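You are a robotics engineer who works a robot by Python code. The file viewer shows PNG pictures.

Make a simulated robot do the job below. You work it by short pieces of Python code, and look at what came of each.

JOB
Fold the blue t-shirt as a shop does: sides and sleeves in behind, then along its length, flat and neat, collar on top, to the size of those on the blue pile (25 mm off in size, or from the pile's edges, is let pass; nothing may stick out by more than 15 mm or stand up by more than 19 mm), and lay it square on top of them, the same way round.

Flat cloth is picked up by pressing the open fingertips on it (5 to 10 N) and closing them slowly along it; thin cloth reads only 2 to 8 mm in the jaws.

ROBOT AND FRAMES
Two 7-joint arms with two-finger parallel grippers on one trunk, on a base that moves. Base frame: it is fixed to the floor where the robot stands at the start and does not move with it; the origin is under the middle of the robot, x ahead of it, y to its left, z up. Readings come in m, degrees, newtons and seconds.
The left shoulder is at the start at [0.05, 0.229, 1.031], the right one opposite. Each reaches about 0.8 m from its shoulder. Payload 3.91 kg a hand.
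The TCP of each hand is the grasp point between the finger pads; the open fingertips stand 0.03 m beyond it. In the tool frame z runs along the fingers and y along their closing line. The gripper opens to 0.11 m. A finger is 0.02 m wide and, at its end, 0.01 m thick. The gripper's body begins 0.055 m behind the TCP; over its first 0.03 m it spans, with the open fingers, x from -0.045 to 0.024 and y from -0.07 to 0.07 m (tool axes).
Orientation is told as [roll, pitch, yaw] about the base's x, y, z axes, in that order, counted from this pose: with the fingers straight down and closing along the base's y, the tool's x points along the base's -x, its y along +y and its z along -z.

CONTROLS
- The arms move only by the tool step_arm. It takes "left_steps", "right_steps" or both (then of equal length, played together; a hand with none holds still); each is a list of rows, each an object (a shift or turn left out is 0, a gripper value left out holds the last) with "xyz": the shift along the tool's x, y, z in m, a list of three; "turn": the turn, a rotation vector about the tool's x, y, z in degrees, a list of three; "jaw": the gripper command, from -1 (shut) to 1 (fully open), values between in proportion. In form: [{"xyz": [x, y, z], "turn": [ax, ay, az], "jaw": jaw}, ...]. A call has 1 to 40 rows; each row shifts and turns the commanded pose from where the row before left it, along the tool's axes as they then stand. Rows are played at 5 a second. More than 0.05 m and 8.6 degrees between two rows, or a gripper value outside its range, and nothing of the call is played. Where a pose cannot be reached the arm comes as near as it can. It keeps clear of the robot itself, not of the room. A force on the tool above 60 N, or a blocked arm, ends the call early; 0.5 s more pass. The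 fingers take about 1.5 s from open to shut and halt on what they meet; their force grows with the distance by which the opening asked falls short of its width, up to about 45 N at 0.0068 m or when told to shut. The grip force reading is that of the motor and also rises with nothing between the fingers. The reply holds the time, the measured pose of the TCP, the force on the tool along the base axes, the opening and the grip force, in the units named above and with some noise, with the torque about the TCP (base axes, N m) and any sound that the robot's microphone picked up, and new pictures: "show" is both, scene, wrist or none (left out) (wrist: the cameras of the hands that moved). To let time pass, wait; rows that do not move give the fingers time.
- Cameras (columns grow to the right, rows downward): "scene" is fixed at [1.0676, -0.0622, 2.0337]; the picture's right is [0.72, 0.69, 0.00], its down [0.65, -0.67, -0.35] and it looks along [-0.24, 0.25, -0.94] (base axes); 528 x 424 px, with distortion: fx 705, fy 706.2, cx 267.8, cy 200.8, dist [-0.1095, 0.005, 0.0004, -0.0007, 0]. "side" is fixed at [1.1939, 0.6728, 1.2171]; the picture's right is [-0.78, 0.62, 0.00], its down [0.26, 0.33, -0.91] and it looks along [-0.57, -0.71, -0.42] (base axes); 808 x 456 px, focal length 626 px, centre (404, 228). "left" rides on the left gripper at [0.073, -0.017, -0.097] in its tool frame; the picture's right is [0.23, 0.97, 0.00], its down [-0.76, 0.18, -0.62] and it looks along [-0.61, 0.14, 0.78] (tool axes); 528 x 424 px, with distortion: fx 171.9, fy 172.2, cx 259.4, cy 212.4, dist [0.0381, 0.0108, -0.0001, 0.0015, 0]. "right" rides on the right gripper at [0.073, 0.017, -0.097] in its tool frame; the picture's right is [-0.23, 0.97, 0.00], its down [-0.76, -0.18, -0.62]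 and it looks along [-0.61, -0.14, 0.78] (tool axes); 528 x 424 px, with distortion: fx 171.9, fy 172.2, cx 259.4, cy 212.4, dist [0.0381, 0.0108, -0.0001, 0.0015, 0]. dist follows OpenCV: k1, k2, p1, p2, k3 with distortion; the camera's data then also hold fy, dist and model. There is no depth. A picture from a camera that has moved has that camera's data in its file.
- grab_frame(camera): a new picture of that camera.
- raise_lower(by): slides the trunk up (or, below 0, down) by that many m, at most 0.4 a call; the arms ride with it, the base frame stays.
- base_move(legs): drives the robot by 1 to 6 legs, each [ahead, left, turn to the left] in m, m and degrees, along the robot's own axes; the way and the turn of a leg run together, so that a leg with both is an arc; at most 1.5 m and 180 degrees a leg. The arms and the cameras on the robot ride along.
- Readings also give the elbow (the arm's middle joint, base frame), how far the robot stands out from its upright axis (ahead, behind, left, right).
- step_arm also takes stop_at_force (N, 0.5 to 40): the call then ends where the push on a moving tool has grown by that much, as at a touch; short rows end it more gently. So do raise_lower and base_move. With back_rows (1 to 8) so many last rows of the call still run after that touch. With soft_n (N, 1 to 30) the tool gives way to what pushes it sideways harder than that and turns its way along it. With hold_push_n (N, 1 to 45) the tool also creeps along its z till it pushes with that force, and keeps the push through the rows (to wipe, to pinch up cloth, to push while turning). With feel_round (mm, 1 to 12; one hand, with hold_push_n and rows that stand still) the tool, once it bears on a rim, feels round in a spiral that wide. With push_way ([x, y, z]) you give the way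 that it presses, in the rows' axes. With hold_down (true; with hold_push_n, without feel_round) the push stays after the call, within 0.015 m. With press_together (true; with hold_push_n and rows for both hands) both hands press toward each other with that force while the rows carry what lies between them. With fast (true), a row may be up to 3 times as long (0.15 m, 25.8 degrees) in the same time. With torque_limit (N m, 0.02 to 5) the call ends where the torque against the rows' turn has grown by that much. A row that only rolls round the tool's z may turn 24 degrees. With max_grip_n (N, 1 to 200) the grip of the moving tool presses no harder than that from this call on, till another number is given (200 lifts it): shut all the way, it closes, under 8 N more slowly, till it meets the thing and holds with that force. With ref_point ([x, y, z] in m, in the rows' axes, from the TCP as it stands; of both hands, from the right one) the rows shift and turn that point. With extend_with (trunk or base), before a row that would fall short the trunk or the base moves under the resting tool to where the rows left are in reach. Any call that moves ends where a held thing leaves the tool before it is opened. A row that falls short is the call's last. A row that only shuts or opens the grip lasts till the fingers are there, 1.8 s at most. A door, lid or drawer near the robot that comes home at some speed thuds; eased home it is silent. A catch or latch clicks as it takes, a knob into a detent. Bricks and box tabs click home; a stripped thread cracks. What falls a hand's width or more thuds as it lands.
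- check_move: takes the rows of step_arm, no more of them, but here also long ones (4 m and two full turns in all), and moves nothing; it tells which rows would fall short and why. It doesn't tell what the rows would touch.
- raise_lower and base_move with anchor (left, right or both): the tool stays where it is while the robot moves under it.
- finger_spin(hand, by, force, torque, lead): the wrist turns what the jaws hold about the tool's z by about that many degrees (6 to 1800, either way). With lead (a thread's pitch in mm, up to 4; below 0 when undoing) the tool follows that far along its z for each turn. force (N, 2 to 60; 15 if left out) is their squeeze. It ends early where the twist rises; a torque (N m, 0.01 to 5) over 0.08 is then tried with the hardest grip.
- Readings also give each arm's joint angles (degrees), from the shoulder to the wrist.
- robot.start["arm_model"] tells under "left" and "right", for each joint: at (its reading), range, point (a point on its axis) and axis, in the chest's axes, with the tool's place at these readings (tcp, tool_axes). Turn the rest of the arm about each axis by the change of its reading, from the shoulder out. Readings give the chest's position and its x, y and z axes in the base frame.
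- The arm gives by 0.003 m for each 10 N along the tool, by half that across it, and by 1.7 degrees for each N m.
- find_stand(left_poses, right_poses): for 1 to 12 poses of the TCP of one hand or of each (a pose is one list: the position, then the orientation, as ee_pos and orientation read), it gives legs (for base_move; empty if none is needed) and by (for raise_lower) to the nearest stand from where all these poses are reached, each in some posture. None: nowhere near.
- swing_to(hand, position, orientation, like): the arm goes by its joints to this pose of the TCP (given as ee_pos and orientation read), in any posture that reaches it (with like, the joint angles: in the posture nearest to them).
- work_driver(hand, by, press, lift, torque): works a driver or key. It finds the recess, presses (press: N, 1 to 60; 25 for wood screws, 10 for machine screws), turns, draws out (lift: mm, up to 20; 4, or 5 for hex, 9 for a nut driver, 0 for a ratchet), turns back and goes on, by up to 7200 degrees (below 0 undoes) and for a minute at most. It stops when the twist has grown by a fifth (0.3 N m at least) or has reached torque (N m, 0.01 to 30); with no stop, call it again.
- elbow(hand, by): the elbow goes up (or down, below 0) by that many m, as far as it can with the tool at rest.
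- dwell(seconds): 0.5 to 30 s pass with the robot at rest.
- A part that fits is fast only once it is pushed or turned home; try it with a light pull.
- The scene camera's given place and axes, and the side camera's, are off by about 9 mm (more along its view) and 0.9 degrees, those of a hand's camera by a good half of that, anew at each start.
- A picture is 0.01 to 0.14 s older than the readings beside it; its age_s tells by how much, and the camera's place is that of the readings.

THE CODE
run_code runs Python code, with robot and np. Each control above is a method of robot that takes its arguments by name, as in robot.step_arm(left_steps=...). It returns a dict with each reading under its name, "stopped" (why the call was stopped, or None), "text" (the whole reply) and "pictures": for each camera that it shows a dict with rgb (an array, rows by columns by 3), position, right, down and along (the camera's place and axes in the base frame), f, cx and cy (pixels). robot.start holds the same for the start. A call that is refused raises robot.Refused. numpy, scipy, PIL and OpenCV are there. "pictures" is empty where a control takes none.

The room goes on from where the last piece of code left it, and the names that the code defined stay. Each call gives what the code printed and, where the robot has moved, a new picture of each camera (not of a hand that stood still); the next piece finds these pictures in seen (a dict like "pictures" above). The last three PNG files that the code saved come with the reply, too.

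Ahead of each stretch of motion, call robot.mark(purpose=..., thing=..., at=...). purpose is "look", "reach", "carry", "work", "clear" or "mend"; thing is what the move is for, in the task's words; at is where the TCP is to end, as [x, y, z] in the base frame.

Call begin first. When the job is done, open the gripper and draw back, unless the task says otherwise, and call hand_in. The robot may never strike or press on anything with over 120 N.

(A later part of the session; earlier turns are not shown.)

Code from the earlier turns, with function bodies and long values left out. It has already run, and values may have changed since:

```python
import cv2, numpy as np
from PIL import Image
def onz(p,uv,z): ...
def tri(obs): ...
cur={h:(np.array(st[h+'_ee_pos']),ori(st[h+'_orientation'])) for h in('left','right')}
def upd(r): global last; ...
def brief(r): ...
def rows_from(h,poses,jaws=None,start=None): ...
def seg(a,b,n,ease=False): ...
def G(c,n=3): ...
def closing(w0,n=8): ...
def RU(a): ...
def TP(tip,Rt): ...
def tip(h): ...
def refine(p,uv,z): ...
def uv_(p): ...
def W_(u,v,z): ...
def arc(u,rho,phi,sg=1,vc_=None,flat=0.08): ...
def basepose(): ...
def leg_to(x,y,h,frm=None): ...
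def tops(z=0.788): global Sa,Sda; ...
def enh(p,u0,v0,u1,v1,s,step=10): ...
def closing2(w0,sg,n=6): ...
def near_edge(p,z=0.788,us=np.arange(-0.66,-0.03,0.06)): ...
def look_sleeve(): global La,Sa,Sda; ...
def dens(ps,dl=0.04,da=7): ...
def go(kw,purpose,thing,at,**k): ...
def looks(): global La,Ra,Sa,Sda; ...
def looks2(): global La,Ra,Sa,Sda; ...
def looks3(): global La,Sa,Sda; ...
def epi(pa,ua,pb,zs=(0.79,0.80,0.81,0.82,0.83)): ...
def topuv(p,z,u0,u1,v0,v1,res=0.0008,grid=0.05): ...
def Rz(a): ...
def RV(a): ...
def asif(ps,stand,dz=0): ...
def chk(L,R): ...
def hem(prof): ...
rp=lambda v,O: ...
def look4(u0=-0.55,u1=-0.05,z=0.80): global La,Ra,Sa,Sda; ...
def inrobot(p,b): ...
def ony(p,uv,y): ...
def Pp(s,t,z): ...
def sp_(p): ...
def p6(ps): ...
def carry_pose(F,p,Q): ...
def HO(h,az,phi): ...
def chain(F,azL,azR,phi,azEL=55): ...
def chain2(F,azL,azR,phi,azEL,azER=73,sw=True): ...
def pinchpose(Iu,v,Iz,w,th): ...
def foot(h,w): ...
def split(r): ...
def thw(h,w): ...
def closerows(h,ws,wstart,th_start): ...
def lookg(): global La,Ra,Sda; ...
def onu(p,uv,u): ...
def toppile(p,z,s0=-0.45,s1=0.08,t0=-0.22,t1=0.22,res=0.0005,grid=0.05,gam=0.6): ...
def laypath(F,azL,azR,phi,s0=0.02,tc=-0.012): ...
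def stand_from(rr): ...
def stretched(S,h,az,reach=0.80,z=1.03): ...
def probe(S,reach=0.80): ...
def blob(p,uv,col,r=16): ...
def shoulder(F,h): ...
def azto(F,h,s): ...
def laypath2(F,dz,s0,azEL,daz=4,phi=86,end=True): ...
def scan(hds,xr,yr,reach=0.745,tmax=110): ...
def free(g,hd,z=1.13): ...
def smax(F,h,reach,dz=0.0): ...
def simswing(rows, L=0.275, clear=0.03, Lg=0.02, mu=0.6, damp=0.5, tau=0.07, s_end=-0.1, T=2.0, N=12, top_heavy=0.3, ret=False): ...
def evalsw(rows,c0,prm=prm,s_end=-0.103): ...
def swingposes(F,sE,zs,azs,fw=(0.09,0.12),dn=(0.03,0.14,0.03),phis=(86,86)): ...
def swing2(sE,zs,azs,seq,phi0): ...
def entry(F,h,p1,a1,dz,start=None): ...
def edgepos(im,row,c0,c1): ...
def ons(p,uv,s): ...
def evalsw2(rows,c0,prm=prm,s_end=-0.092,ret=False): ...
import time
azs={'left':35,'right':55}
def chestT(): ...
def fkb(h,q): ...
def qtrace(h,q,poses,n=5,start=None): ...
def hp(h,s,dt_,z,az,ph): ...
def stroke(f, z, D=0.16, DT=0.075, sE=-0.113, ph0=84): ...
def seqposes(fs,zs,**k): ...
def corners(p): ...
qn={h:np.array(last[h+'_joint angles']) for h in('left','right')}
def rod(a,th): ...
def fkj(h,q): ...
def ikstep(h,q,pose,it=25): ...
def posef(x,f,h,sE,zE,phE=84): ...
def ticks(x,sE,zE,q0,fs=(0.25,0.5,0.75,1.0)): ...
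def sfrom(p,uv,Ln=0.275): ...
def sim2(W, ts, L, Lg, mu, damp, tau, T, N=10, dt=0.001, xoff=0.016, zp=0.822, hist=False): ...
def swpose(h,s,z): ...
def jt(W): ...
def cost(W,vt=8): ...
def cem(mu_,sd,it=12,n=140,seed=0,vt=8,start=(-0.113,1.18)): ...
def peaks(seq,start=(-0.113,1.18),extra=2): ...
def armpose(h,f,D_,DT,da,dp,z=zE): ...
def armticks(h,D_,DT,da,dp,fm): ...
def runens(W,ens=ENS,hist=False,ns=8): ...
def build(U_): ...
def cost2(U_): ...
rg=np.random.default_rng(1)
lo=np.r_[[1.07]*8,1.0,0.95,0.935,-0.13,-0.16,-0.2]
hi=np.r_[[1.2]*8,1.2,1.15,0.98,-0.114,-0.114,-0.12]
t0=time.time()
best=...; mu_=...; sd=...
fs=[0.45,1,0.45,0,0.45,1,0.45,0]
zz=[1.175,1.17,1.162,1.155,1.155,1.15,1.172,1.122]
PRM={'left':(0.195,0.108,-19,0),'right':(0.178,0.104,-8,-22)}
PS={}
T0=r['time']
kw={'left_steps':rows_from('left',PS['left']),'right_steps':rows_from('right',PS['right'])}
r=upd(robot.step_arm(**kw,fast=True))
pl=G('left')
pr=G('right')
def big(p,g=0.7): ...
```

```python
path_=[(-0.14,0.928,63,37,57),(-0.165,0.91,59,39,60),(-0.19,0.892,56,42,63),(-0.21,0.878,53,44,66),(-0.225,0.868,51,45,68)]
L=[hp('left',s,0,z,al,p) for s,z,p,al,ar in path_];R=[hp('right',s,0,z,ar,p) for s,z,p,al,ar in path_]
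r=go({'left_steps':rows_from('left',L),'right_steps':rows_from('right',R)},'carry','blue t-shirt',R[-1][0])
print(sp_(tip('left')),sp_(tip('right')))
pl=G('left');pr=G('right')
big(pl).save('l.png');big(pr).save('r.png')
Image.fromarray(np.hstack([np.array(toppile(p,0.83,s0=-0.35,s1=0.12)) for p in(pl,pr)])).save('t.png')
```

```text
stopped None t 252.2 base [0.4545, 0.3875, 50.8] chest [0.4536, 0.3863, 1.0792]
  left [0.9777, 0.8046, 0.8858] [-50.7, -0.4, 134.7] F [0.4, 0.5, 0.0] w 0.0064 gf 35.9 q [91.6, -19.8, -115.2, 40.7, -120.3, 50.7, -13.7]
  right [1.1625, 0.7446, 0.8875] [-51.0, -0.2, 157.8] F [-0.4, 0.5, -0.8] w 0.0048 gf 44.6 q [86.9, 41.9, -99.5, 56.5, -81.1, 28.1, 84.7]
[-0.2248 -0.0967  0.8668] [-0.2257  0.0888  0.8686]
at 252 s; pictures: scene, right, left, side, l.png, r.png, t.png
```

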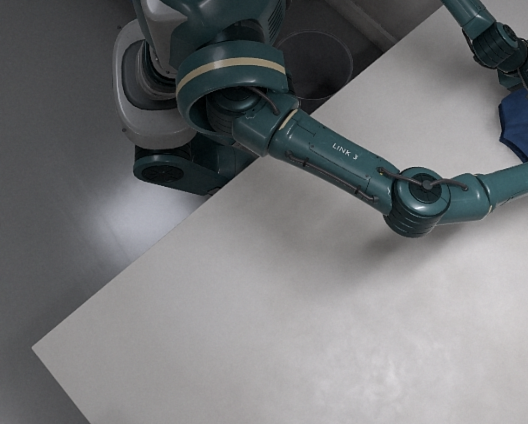

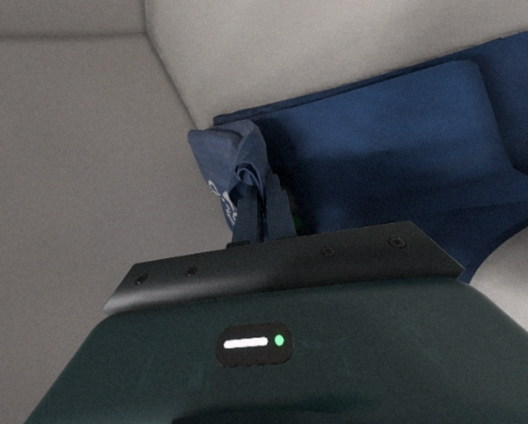

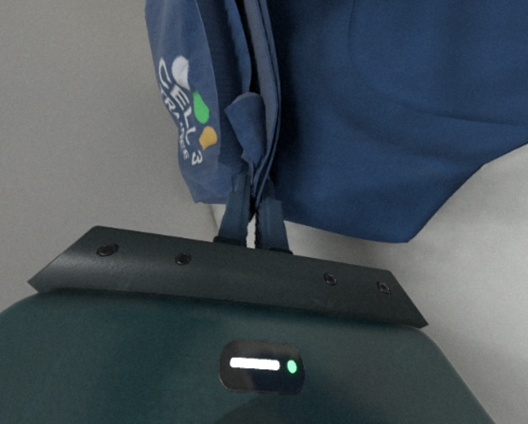

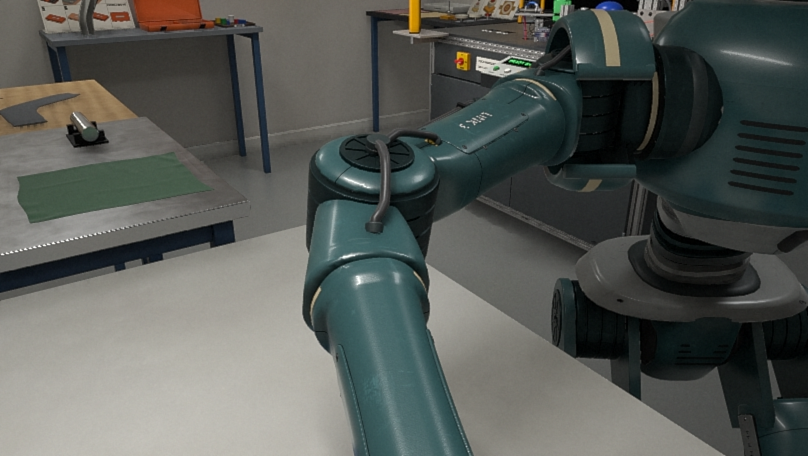

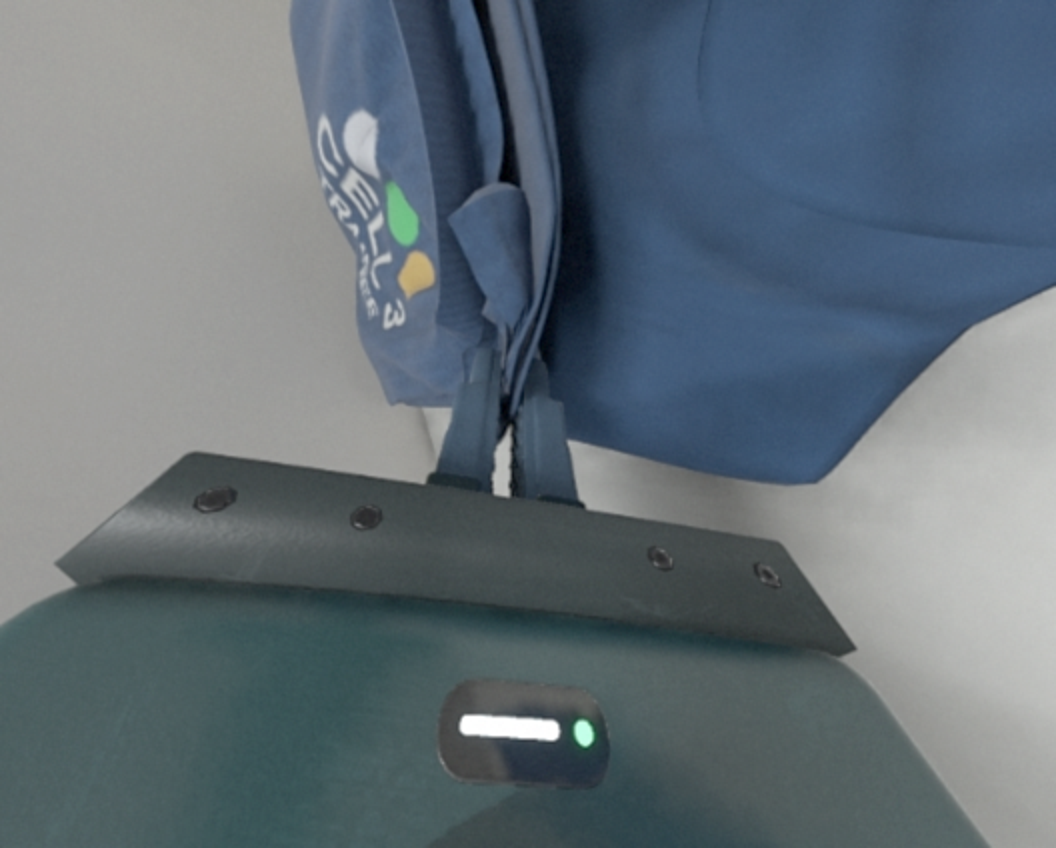

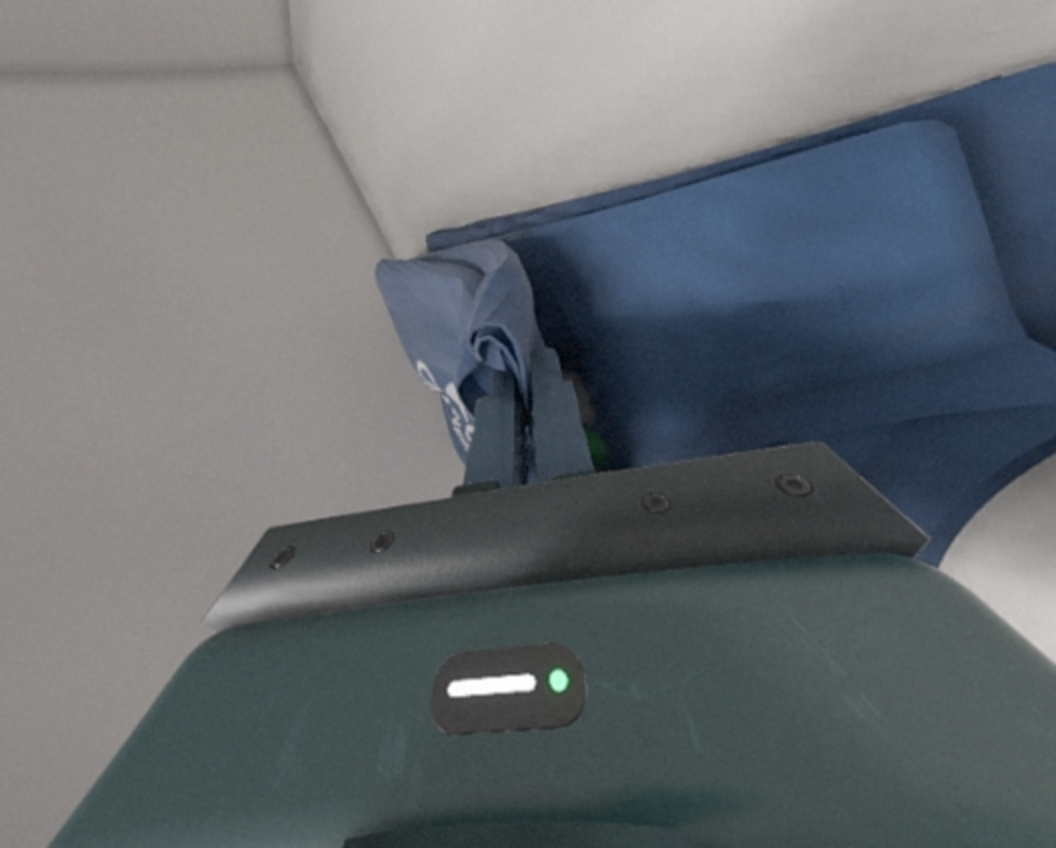

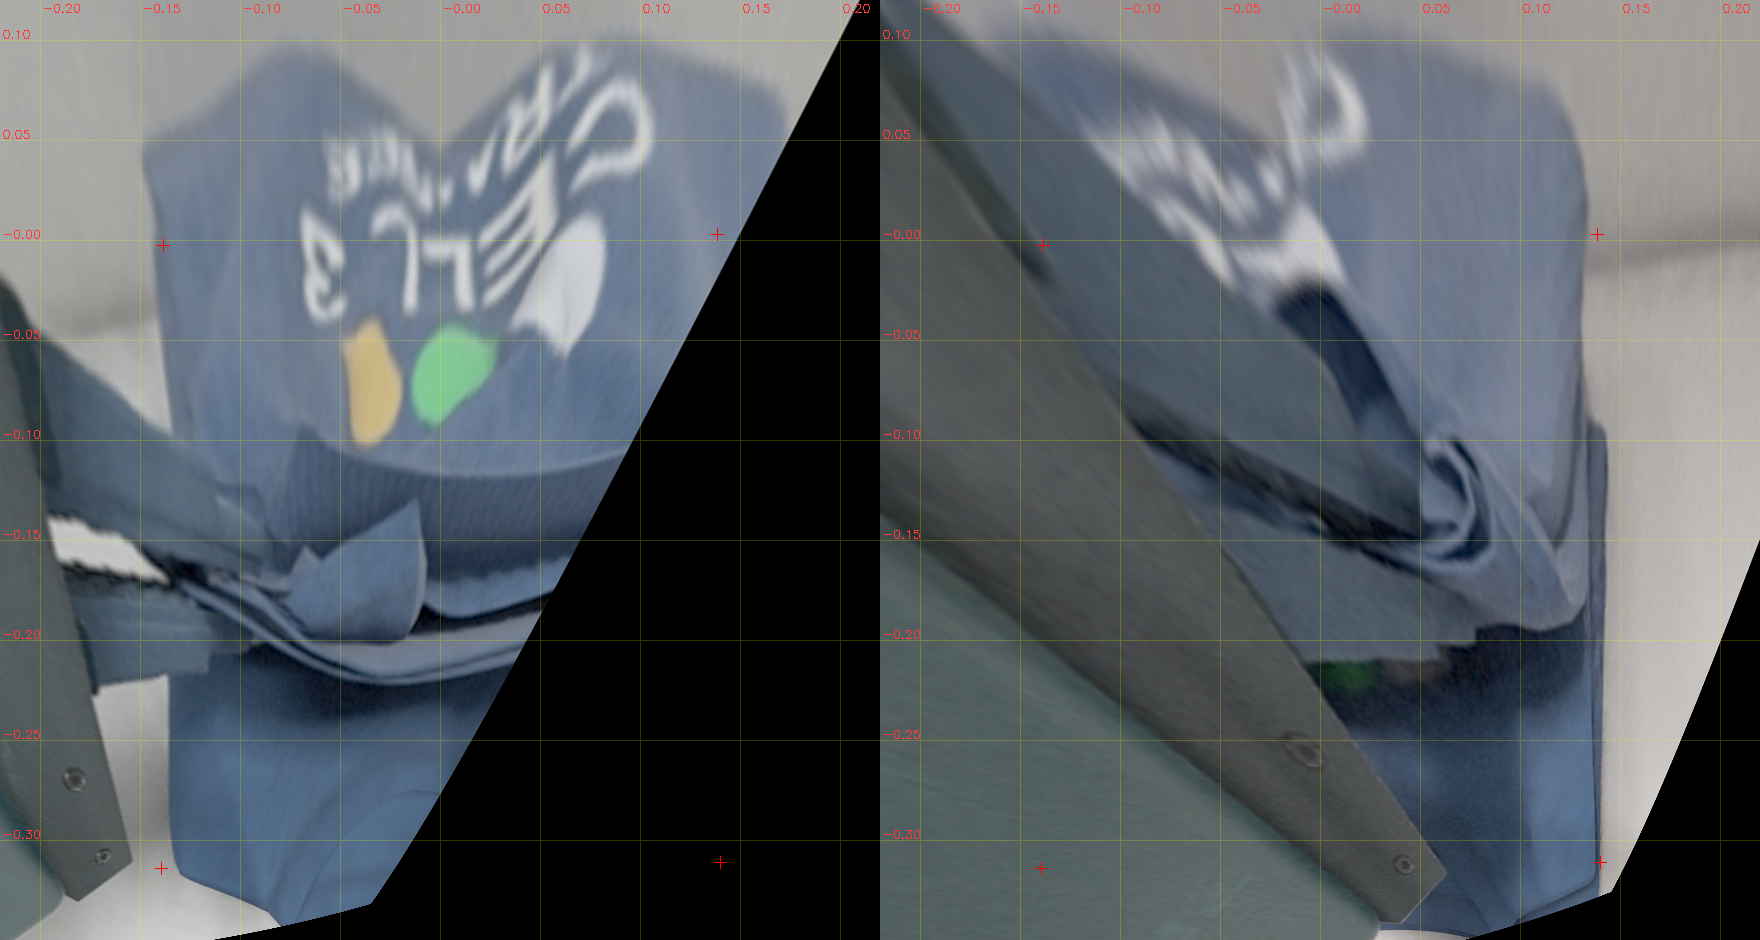

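```python
pl=G('left',6);pr=G('right',6)
def zoom(p,x0,y0,x1,y1,k=6,g=0.7):
    im=((p['rgb'][y0:y1,x0:x1]/255.)**g*255).astype(np.uint8);im=np.array(Image.fromarray(im).resize(((x1-x0)*k,(y1-y0)*k),Image.BICUBIC))
    for x in range((x0//20+1)*20,x1,20): cv2.line(im,(int((x-x0+.5)*k),0),(int((x-x0+.5)*k),8),(255,255,0),1);cv2.putText(im,str(x),(int((x-x0)*k)-10,20),0,0.4,(255,255,0),1)
    for y in range((y0//20+1)*20,y1,20): cv2.line(im,(0,int((y-y0+.5)*k)),(8,int((y-y0+.5)*k)),(255,255,0),1);cv2.putText(im,str(y),(10,int((y-y0+.5)*k)+4),0,0.4,(255,255,0),1)
    return Image.fromarray(im)
zoom(pl,130,0,310,240,5).save('l.png');zoom(pr,170,100,320,250,8).save('r.png')
print(sp_(pl['position']),sp_(pr['position']))
```

```text
[-0.3364 -0.0737  0.9571] [-0.3422  0.1505  0.9365]
at 253 s; pictures: l.png, r.png
```

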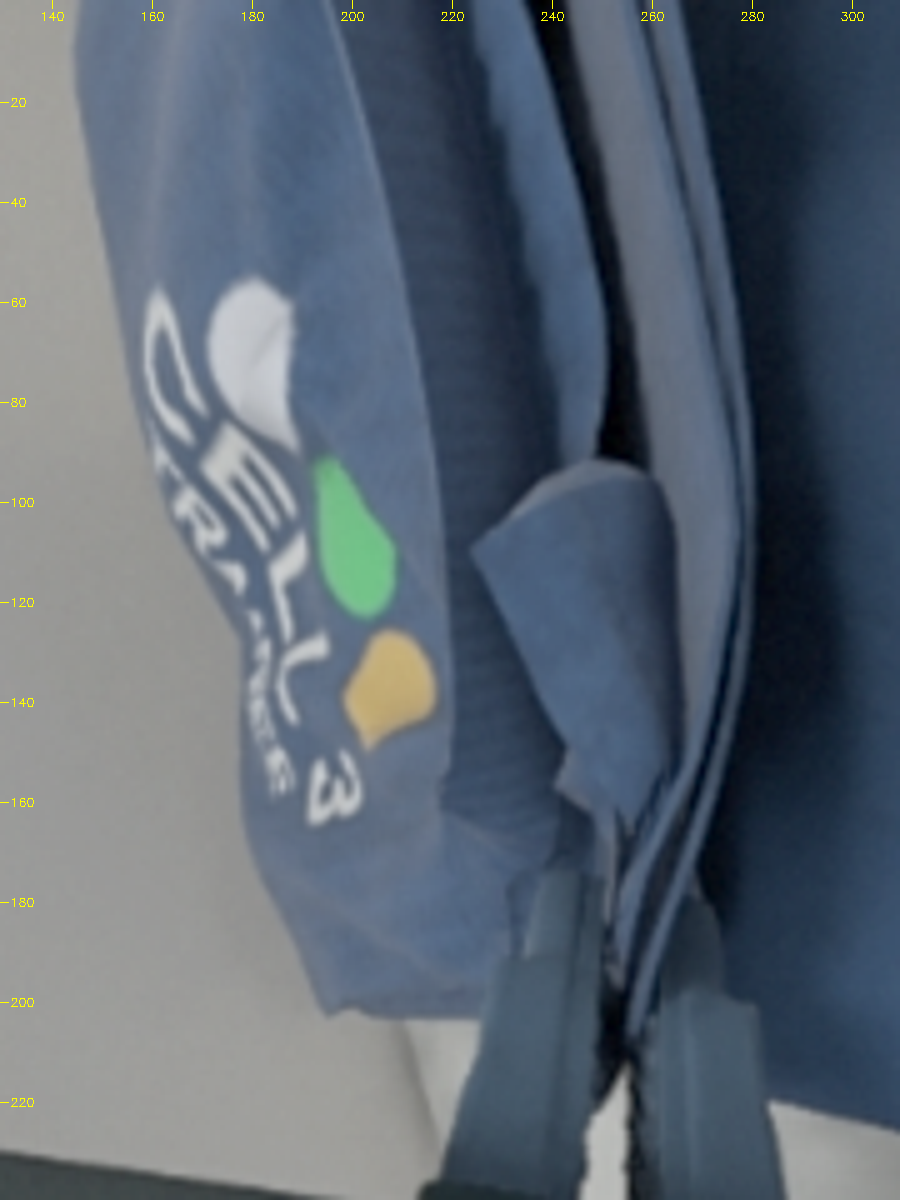

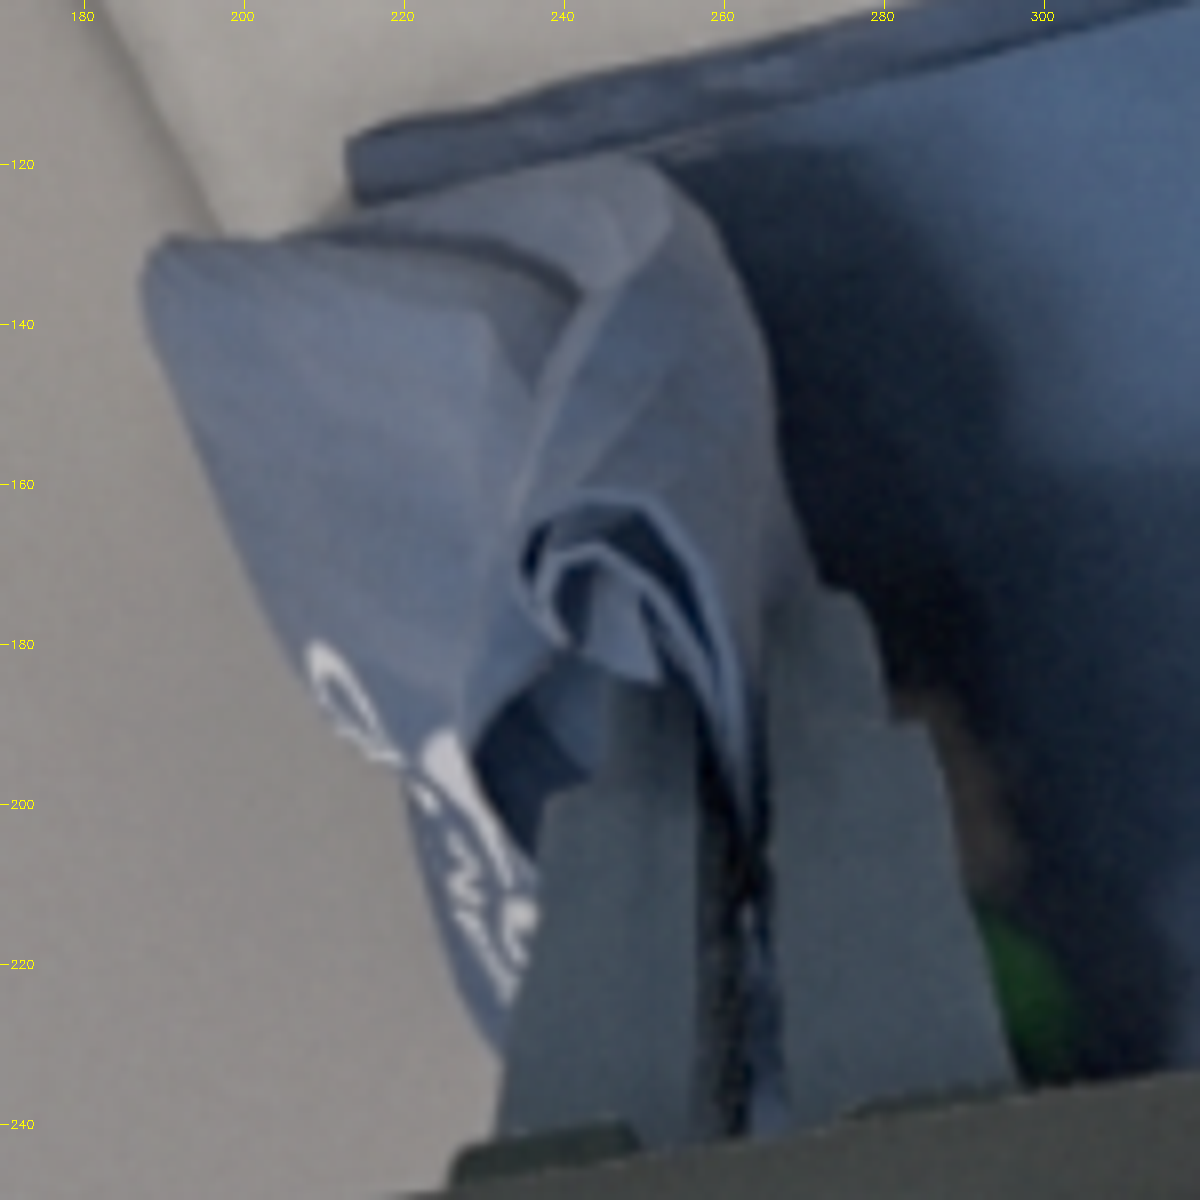

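```python
for nm,a,b_ in[('C top',(161,58),(209,180.5)),('blob top',(181,55.5),(225,191)),('far corner',(145,5),(189,131)),('C end',(166,88),(217,194.5))]:
    X,e=tri([(pl,a),(pr,b_)]);print(nm,sp_(X),e)
for z in(0.83,0.84,0.85,0.86): print(z,'near corner',sp_(onz(pl,(195,202),z)),'far',sp_(onz(pr,(189,131),z)),'yellow',sp_(onz(pl,(208,137),z)),'3',sp_(onz(pl,(196,158),z)))
for z in(0.782,0.80,0.82): print('pile far corner',z,sp_(onz(pr,(213,118),z)),sp_(onz(pr,(214,125),z)))
print('wall/table',sp_(onz(pl,(212,207),0.782)),sp_(onz(pr,(197,128),0.782)))
```

```text
C top [-0.0531  0.0584  0.862 ] [0.0007, 0.0007]
blob top [-0.0969  0.0456  0.8561] [0.0012, 0.0012]
far corner [-0.005   0.1335  0.8455] [0.0042, 0.0042]
C end [-0.0498  0.0282  0.8616] [0.0028, 0.0028]
0.83 near corner [ 0.0402 -0.1482  0.83  ] far [0.0343 0.1312 0.83  ] yellow [-0.0762 -0.0347  0.83  ] 3 [-0.0145 -0.0602  0.83  ]
0.84 near corner [ 0.0106 -0.1424  0.84  ] far [-0.001  0.133  0.84 ] yellow [-0.0967 -0.0378  0.84  ] 3 [-0.0398 -0.0612  0.84  ]
0.85 near corner [-0.019  -0.1365  0.85  ] far [-0.0364  0.1348  0.85  ] yellow [-0.1171 -0.0408  0.85  ] 3 [-0.0651 -0.0623  0.85  ]
0.86 near corner [-0.0486 -0.1306  0.86  ] far [-0.0717  0.1366  0.86  ] yellow [-0.1376 -0.0439  0.86  ] 3 [-0.0904 -0.0634  0.86  ]
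pile far corner 0.782 [0.015  0.1378 0.782 ] [0.0233 0.1261 0.782 ]
pile far corner 0.8 [-0.0266  0.1393  0.8   ] [-0.0193  0.1289  0.8   ]
pile far corner 0.82 [-0.0728  0.1409  0.82  ] [-0.0666  0.1321  0.82  ]
wall/table [ 0.0672 -0.1755  0.782 ] [0.1289 0.1262 0.782 ]
at 253 s; pictures: none, as the robot has not moved
```

```python
path_=[(-0.238,0.864,49,46,69),(-0.25,0.86,47,47,70),(-0.262,0.856,46,48,71)]
L=[hp('left',s,0,z,al,p) for s,z,p,al,ar in path_];R=[hp('right',s,0,z,ar,p) for s,z,p,al,ar in path_]
r=go({'left_steps':rows_from('left',L),'right_steps':rows_from('right',R)},'carry','blue t-shirt',R[-1][0])
print(sp_(tip('left')),sp_(tip('right')))
plP,prP=pl,pr
pl=G('left',6);pr=G('right',6)
zoom(pl,110,0,310,240,5).save('l.png');zoom(pr,150,80,320,250,7).save('r.png')
Image.fromarray(np.hstack([np.array(toppile(p,0.835,s0=-0.35,s1=0.12)) for p in(pl,pr)])).save('t.png')
```

```text
stopped None t 253.6 base [0.4545, 0.3875, 50.8] chest [0.4536, 0.3864, 1.0792]
  left [0.9697, 0.7689, 0.8768] [-46.3, 0.1, 138.1] F [0.3, 0.4, 0.3] w 0.0064 gf 35.8 q [91.8, -22.1, -113.8, 42.6, -117.7, 57.2, -10.7]
  right [1.1539, 0.7109, 0.8767] [-45.9, 0.0, 161.0] F [-0.2, 0.7, -0.5] w 0.0048 gf 44.8 q [87.2, 47.0, -99.4, 62.1, -79.4, 33.4, 80.6]
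[-0.2621 -0.0957  0.8561] [-0.2622  0.089   0.8558]
at 254 s; pictures: scene, right, left, side, l.png, r.png, t.png
```

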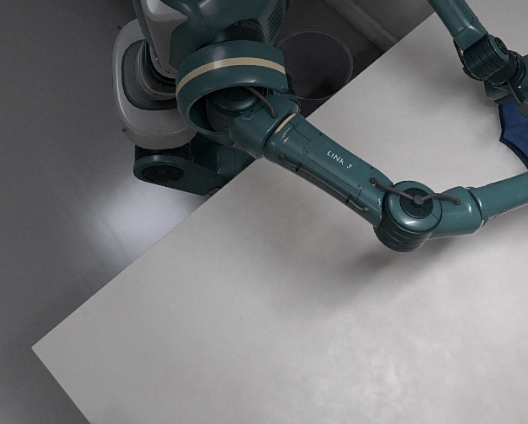

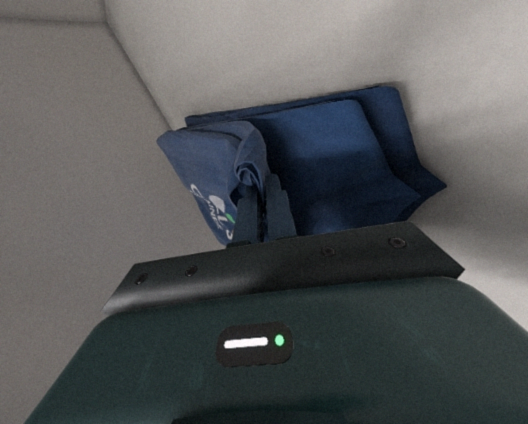

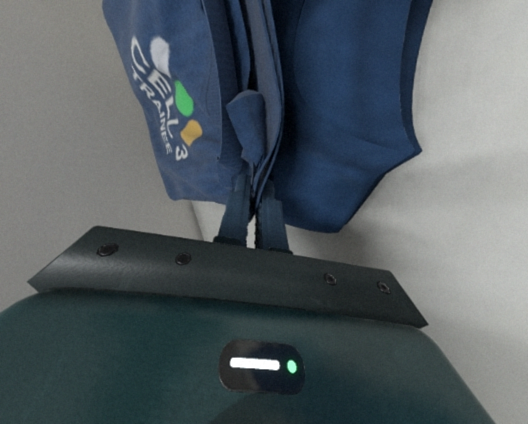

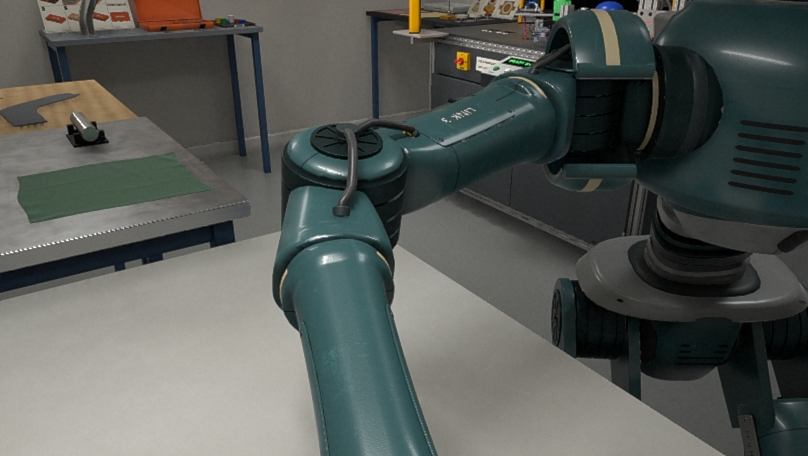

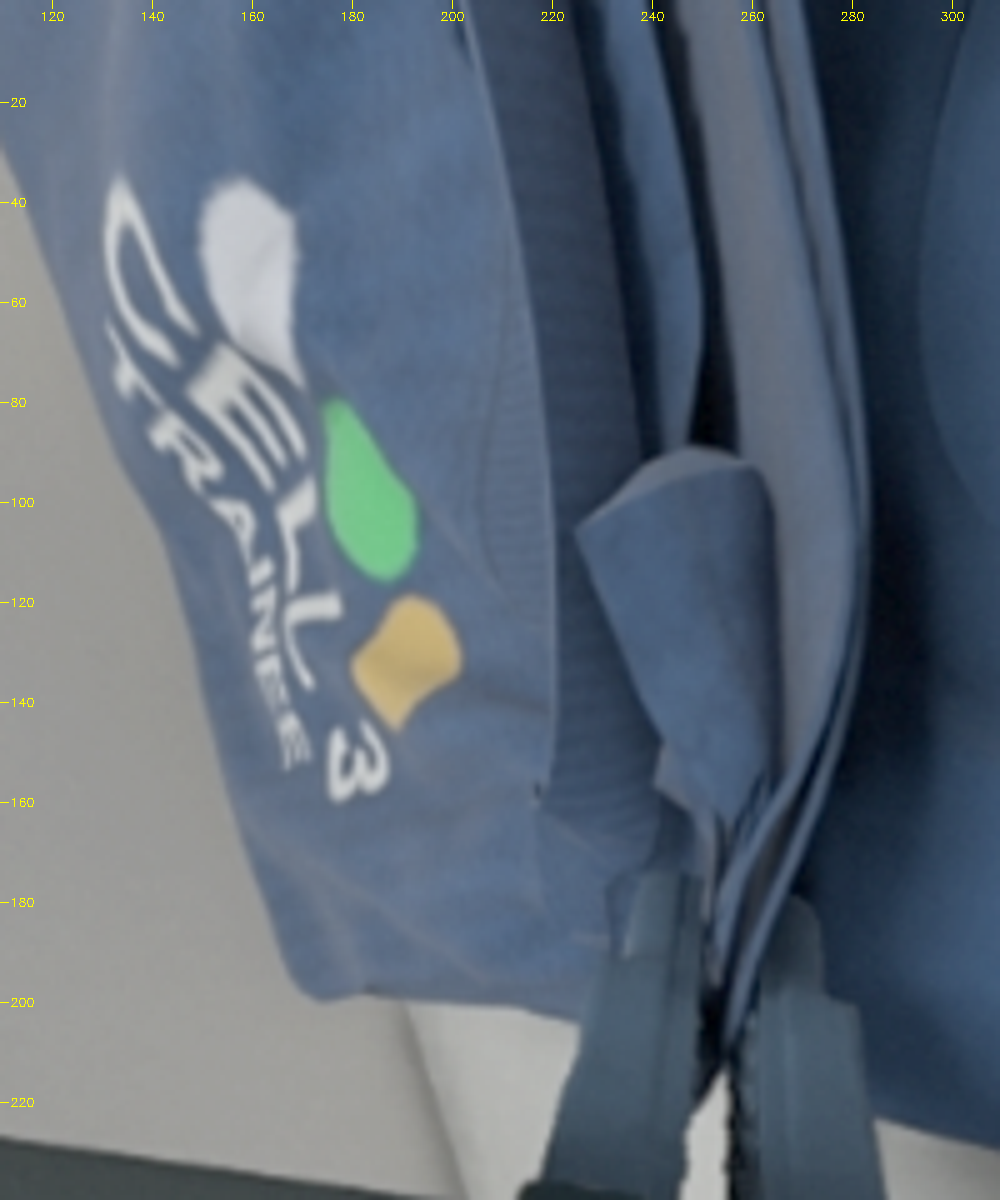

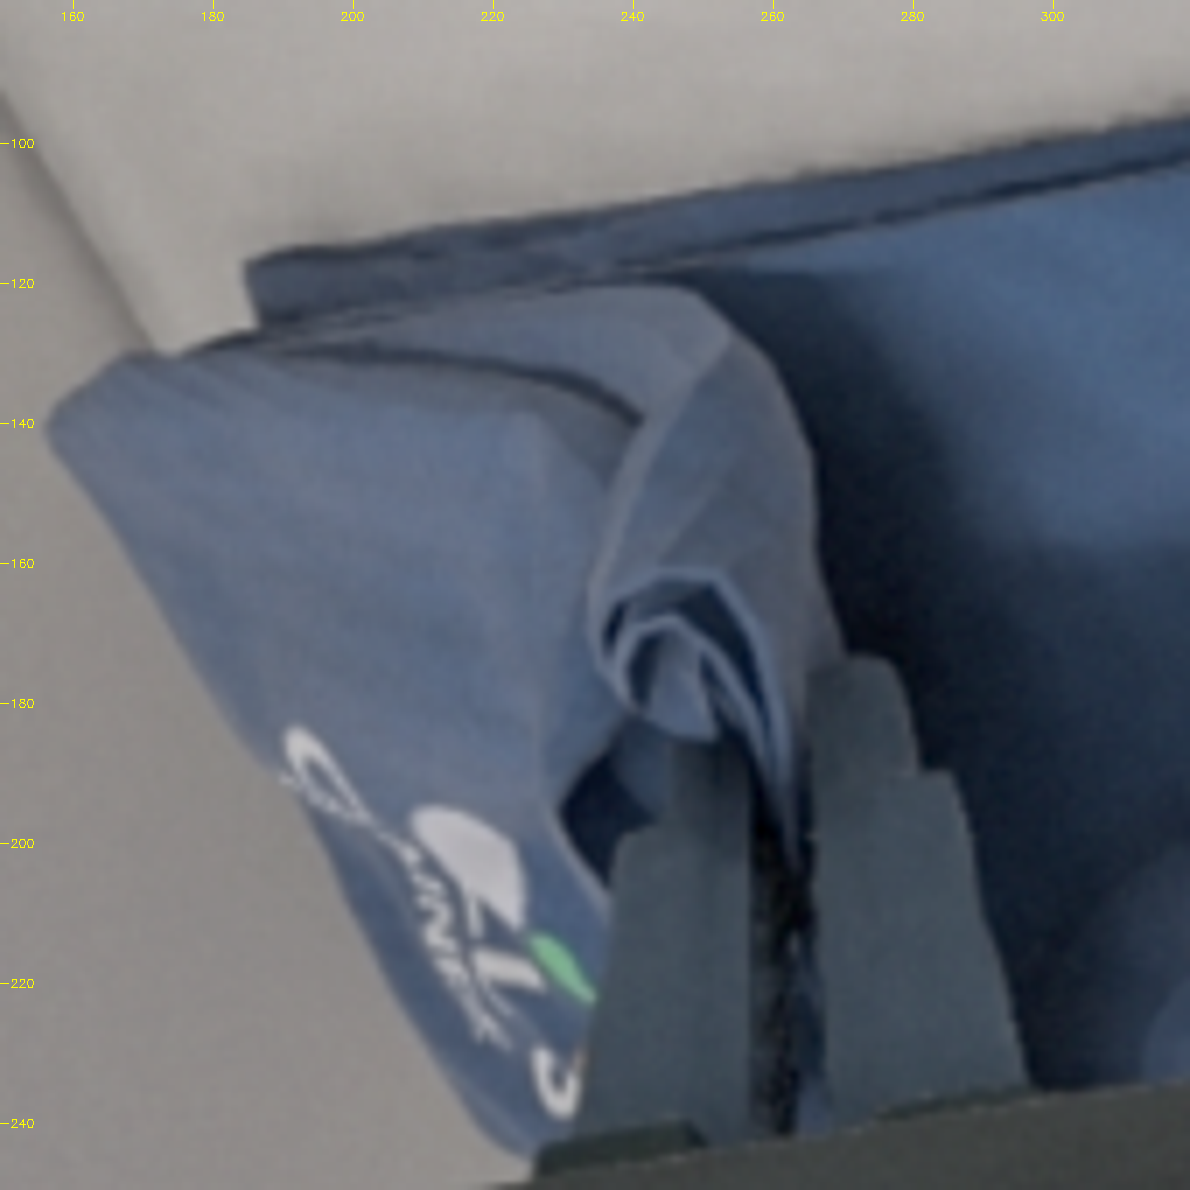

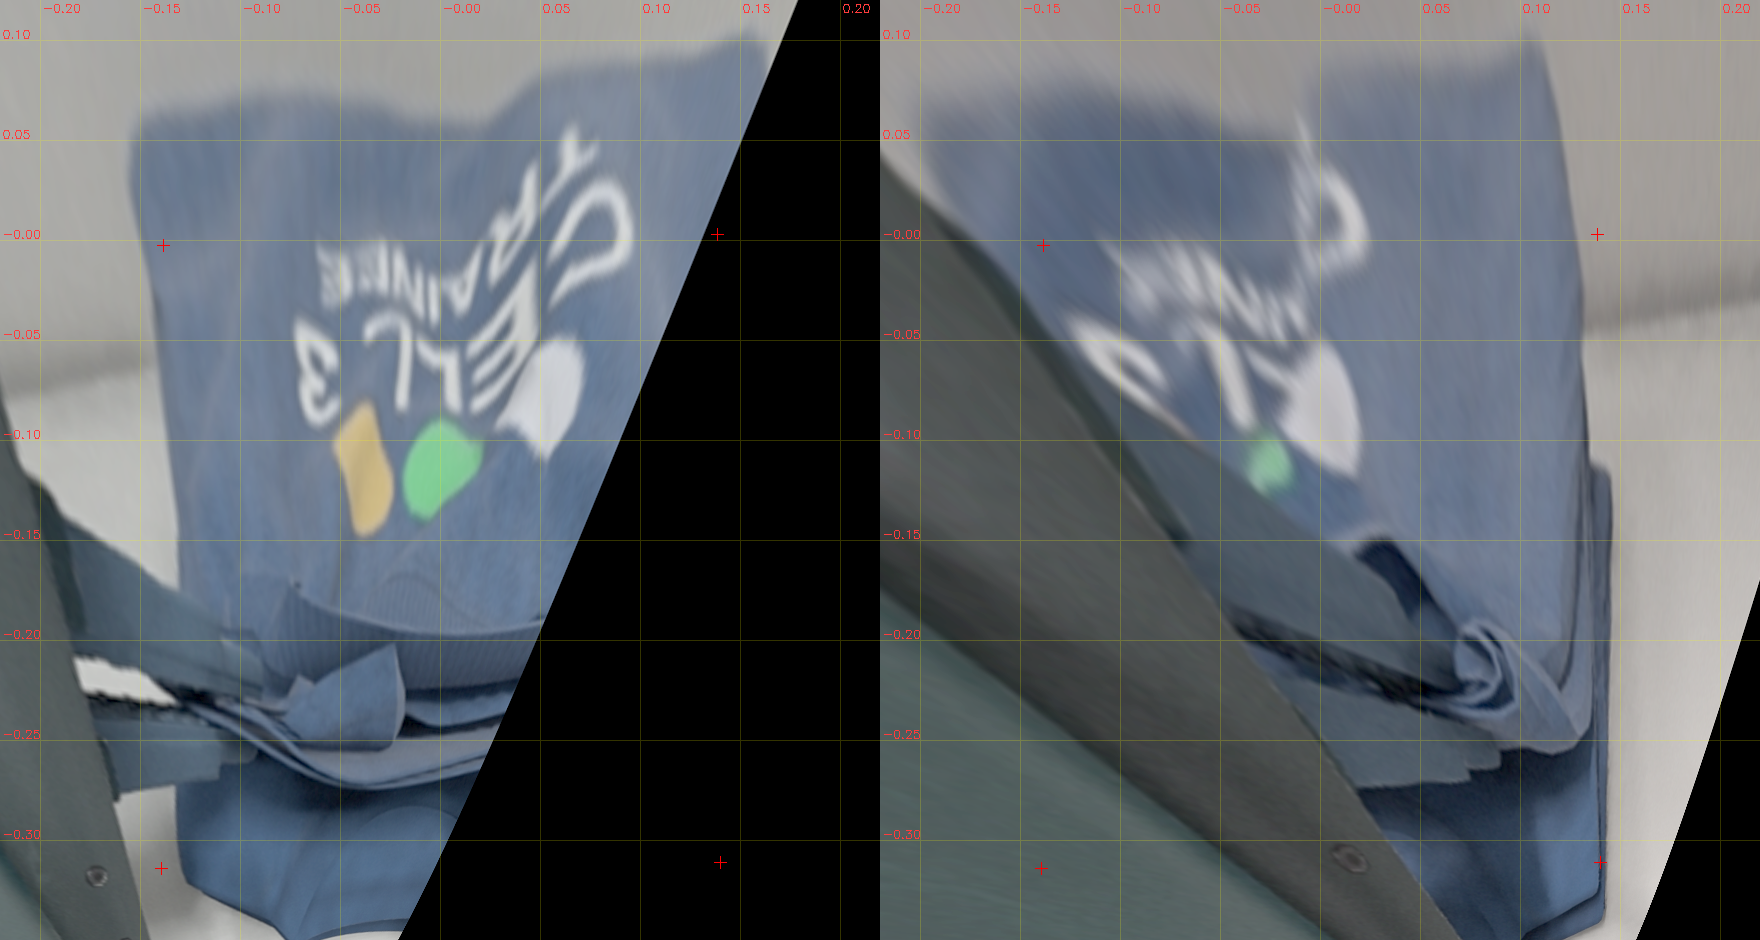

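```python
for nm,a,b_ in[('C top',(133.5,35),(191.5,184)),('blob top',(158,35.5),(211,195)),('far corner',(102,3),(156.5,141)),('green tip',(177,80),(226,213.5)),('3 top',(183,145),(227.5,230)),('3 end',(178,159.5),(230,239)),('near corner',(170,197),(222,245)),('E end',(168,153),(220,228))]:
    X,e=tri([(pl,a),(pr,b_)]);print(nm,sp_(X),e)
for z in(0.83,0.84,0.85,0.86): print(z,'near corner',sp_(onz(pl,(171,198),z)),'far',sp_(onz(pr,(156.5,141),z)),sp_(onz(pr,(167,130),z)),'mid',sp_(onz(pl,(143,108),z)))
print('pile corner low',sp_(onz(pr,(185,117),0.795)), sp_(tri([(pr,(185,117)),(prP,(213,118))])[0]))
zoom(pl,80,0,230,220,6,0.6).save('l.png')
```

```text
C top [-0.0911  0.0578  0.8623] [0.0006, 0.0006]
blob top [-0.1349  0.0447  0.8554] [0.0001, 0.0001]
far corner [0.003  0.1199 0.8555] [0.0018, 0.0018]
green tip [-0.1447  0.0087  0.8507] [0.0003, 0.0003]
3 top [-0.1042 -0.0528  0.8455] [0.0015, 0.0015]
3 end [-0.1071 -0.0713  0.8541] [0.0022, 0.0022]
near corner [-0.0332 -0.1351  0.856 ] [0.002, 0.002]
E end [-0.0695 -0.0619  0.8515] [0.0029, 0.0029]
0.83 near corner [ 0.0588 -0.1573  0.83  ] far [0.113  0.1085 0.83  ] [-0.0045  0.1302  0.83  ] mid [0.0717 0.0224 0.83  ]
0.84 near corner [ 0.0246 -0.1497  0.84  ] far [0.0665 0.1132 0.84  ] [-0.0396  0.1328  0.84  ] mid [0.0365 0.0154 0.84  ]
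0.85 near corner [-0.0096 -0.1422  0.85  ] far [0.0201 0.118  0.85  ] [-0.0747  0.1355  0.85  ] mid [0.0012 0.0084 0.85  ]
0.86 near corner [-0.0438 -0.1347  0.86  ] far [-0.0264  0.1227  0.86  ] [-0.1098  0.1381  0.86  ] mid [-0.034   0.0015  0.86  ]
pile corner low [-0.0192  0.1401  0.795 ] [0.0352 0.1372 0.7733]
at 254 s; pictures: l.png
```

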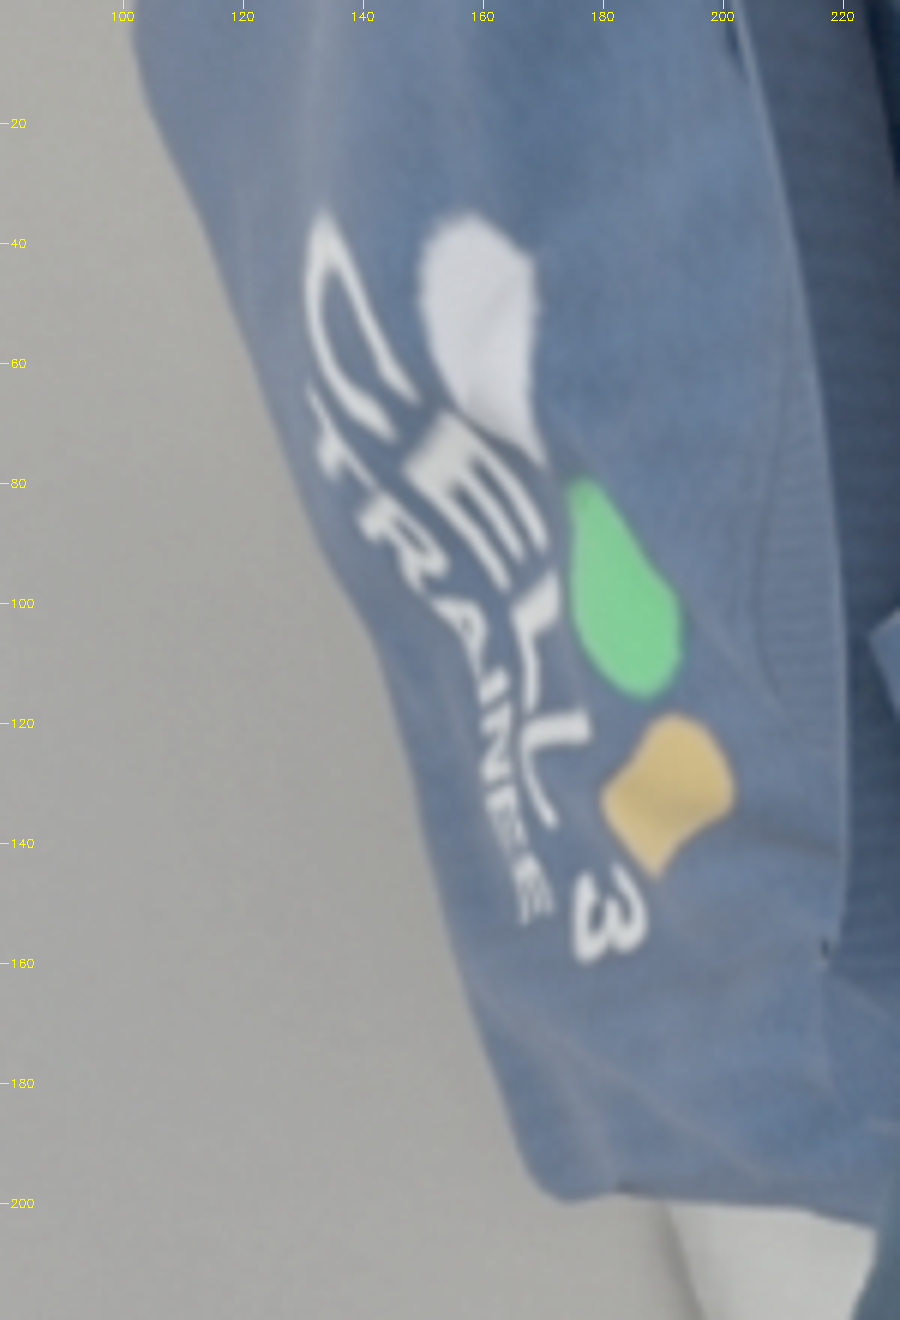

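```python
path_=[(-0.273,0.852,45,47,72),(-0.284,0.848,44,46,73)]
L=[hp('left',s,0,z,al,p) for s,z,p,al,ar in path_];R=[hp('right',s,0,z,ar,p) for s,z,p,al,ar in path_]
r=go({'left_steps':rows_from('left',L),'right_steps':rows_from('right',R)},'carry','blue t-shirt',R[-1][0])
print(sp_(tip('left')),sp_(tip('right')))
plP2,prP2=pl,pr
pl=G('left',6);pr=G('right',6)
zoom(pl,70,0,270,240,5).save('l.png');zoom(pr,130,90,300,260,7).save('r.png')
Image.fromarray(np.hstack([np.array(toppile(p,0.845,s0=-0.35,s1=0.12)) for p in(pl,pr)])).save('t.png')
```

```text
stopped None t 255.0 base [0.4545, 0.3875, 50.8] chest [0.4536, 0.3863, 1.0792]
  left [0.9638, 0.749, 0.8703] [-43.9, 0.0, 136.0] F [0.6, 0.7, 0.6] w 0.0064 gf 35.5 q [92.2, -21.3, -113.1, 46.7, -116.7, 58.1, -10.7]
  right [1.1491, 0.6904, 0.8699] [-43.9, 0.0, 163.1] F [0.1, 0.7, -0.6] w 0.0048 gf 44.9 q [86.9, 50.2, -99.1, 65.3, -78.3, 35.4, 77.6]
[-0.284  -0.0952  0.8487] [-0.2839  0.0896  0.8483]
at 255 s; pictures: scene, right, left, side, l.png, r.png, t.png
```

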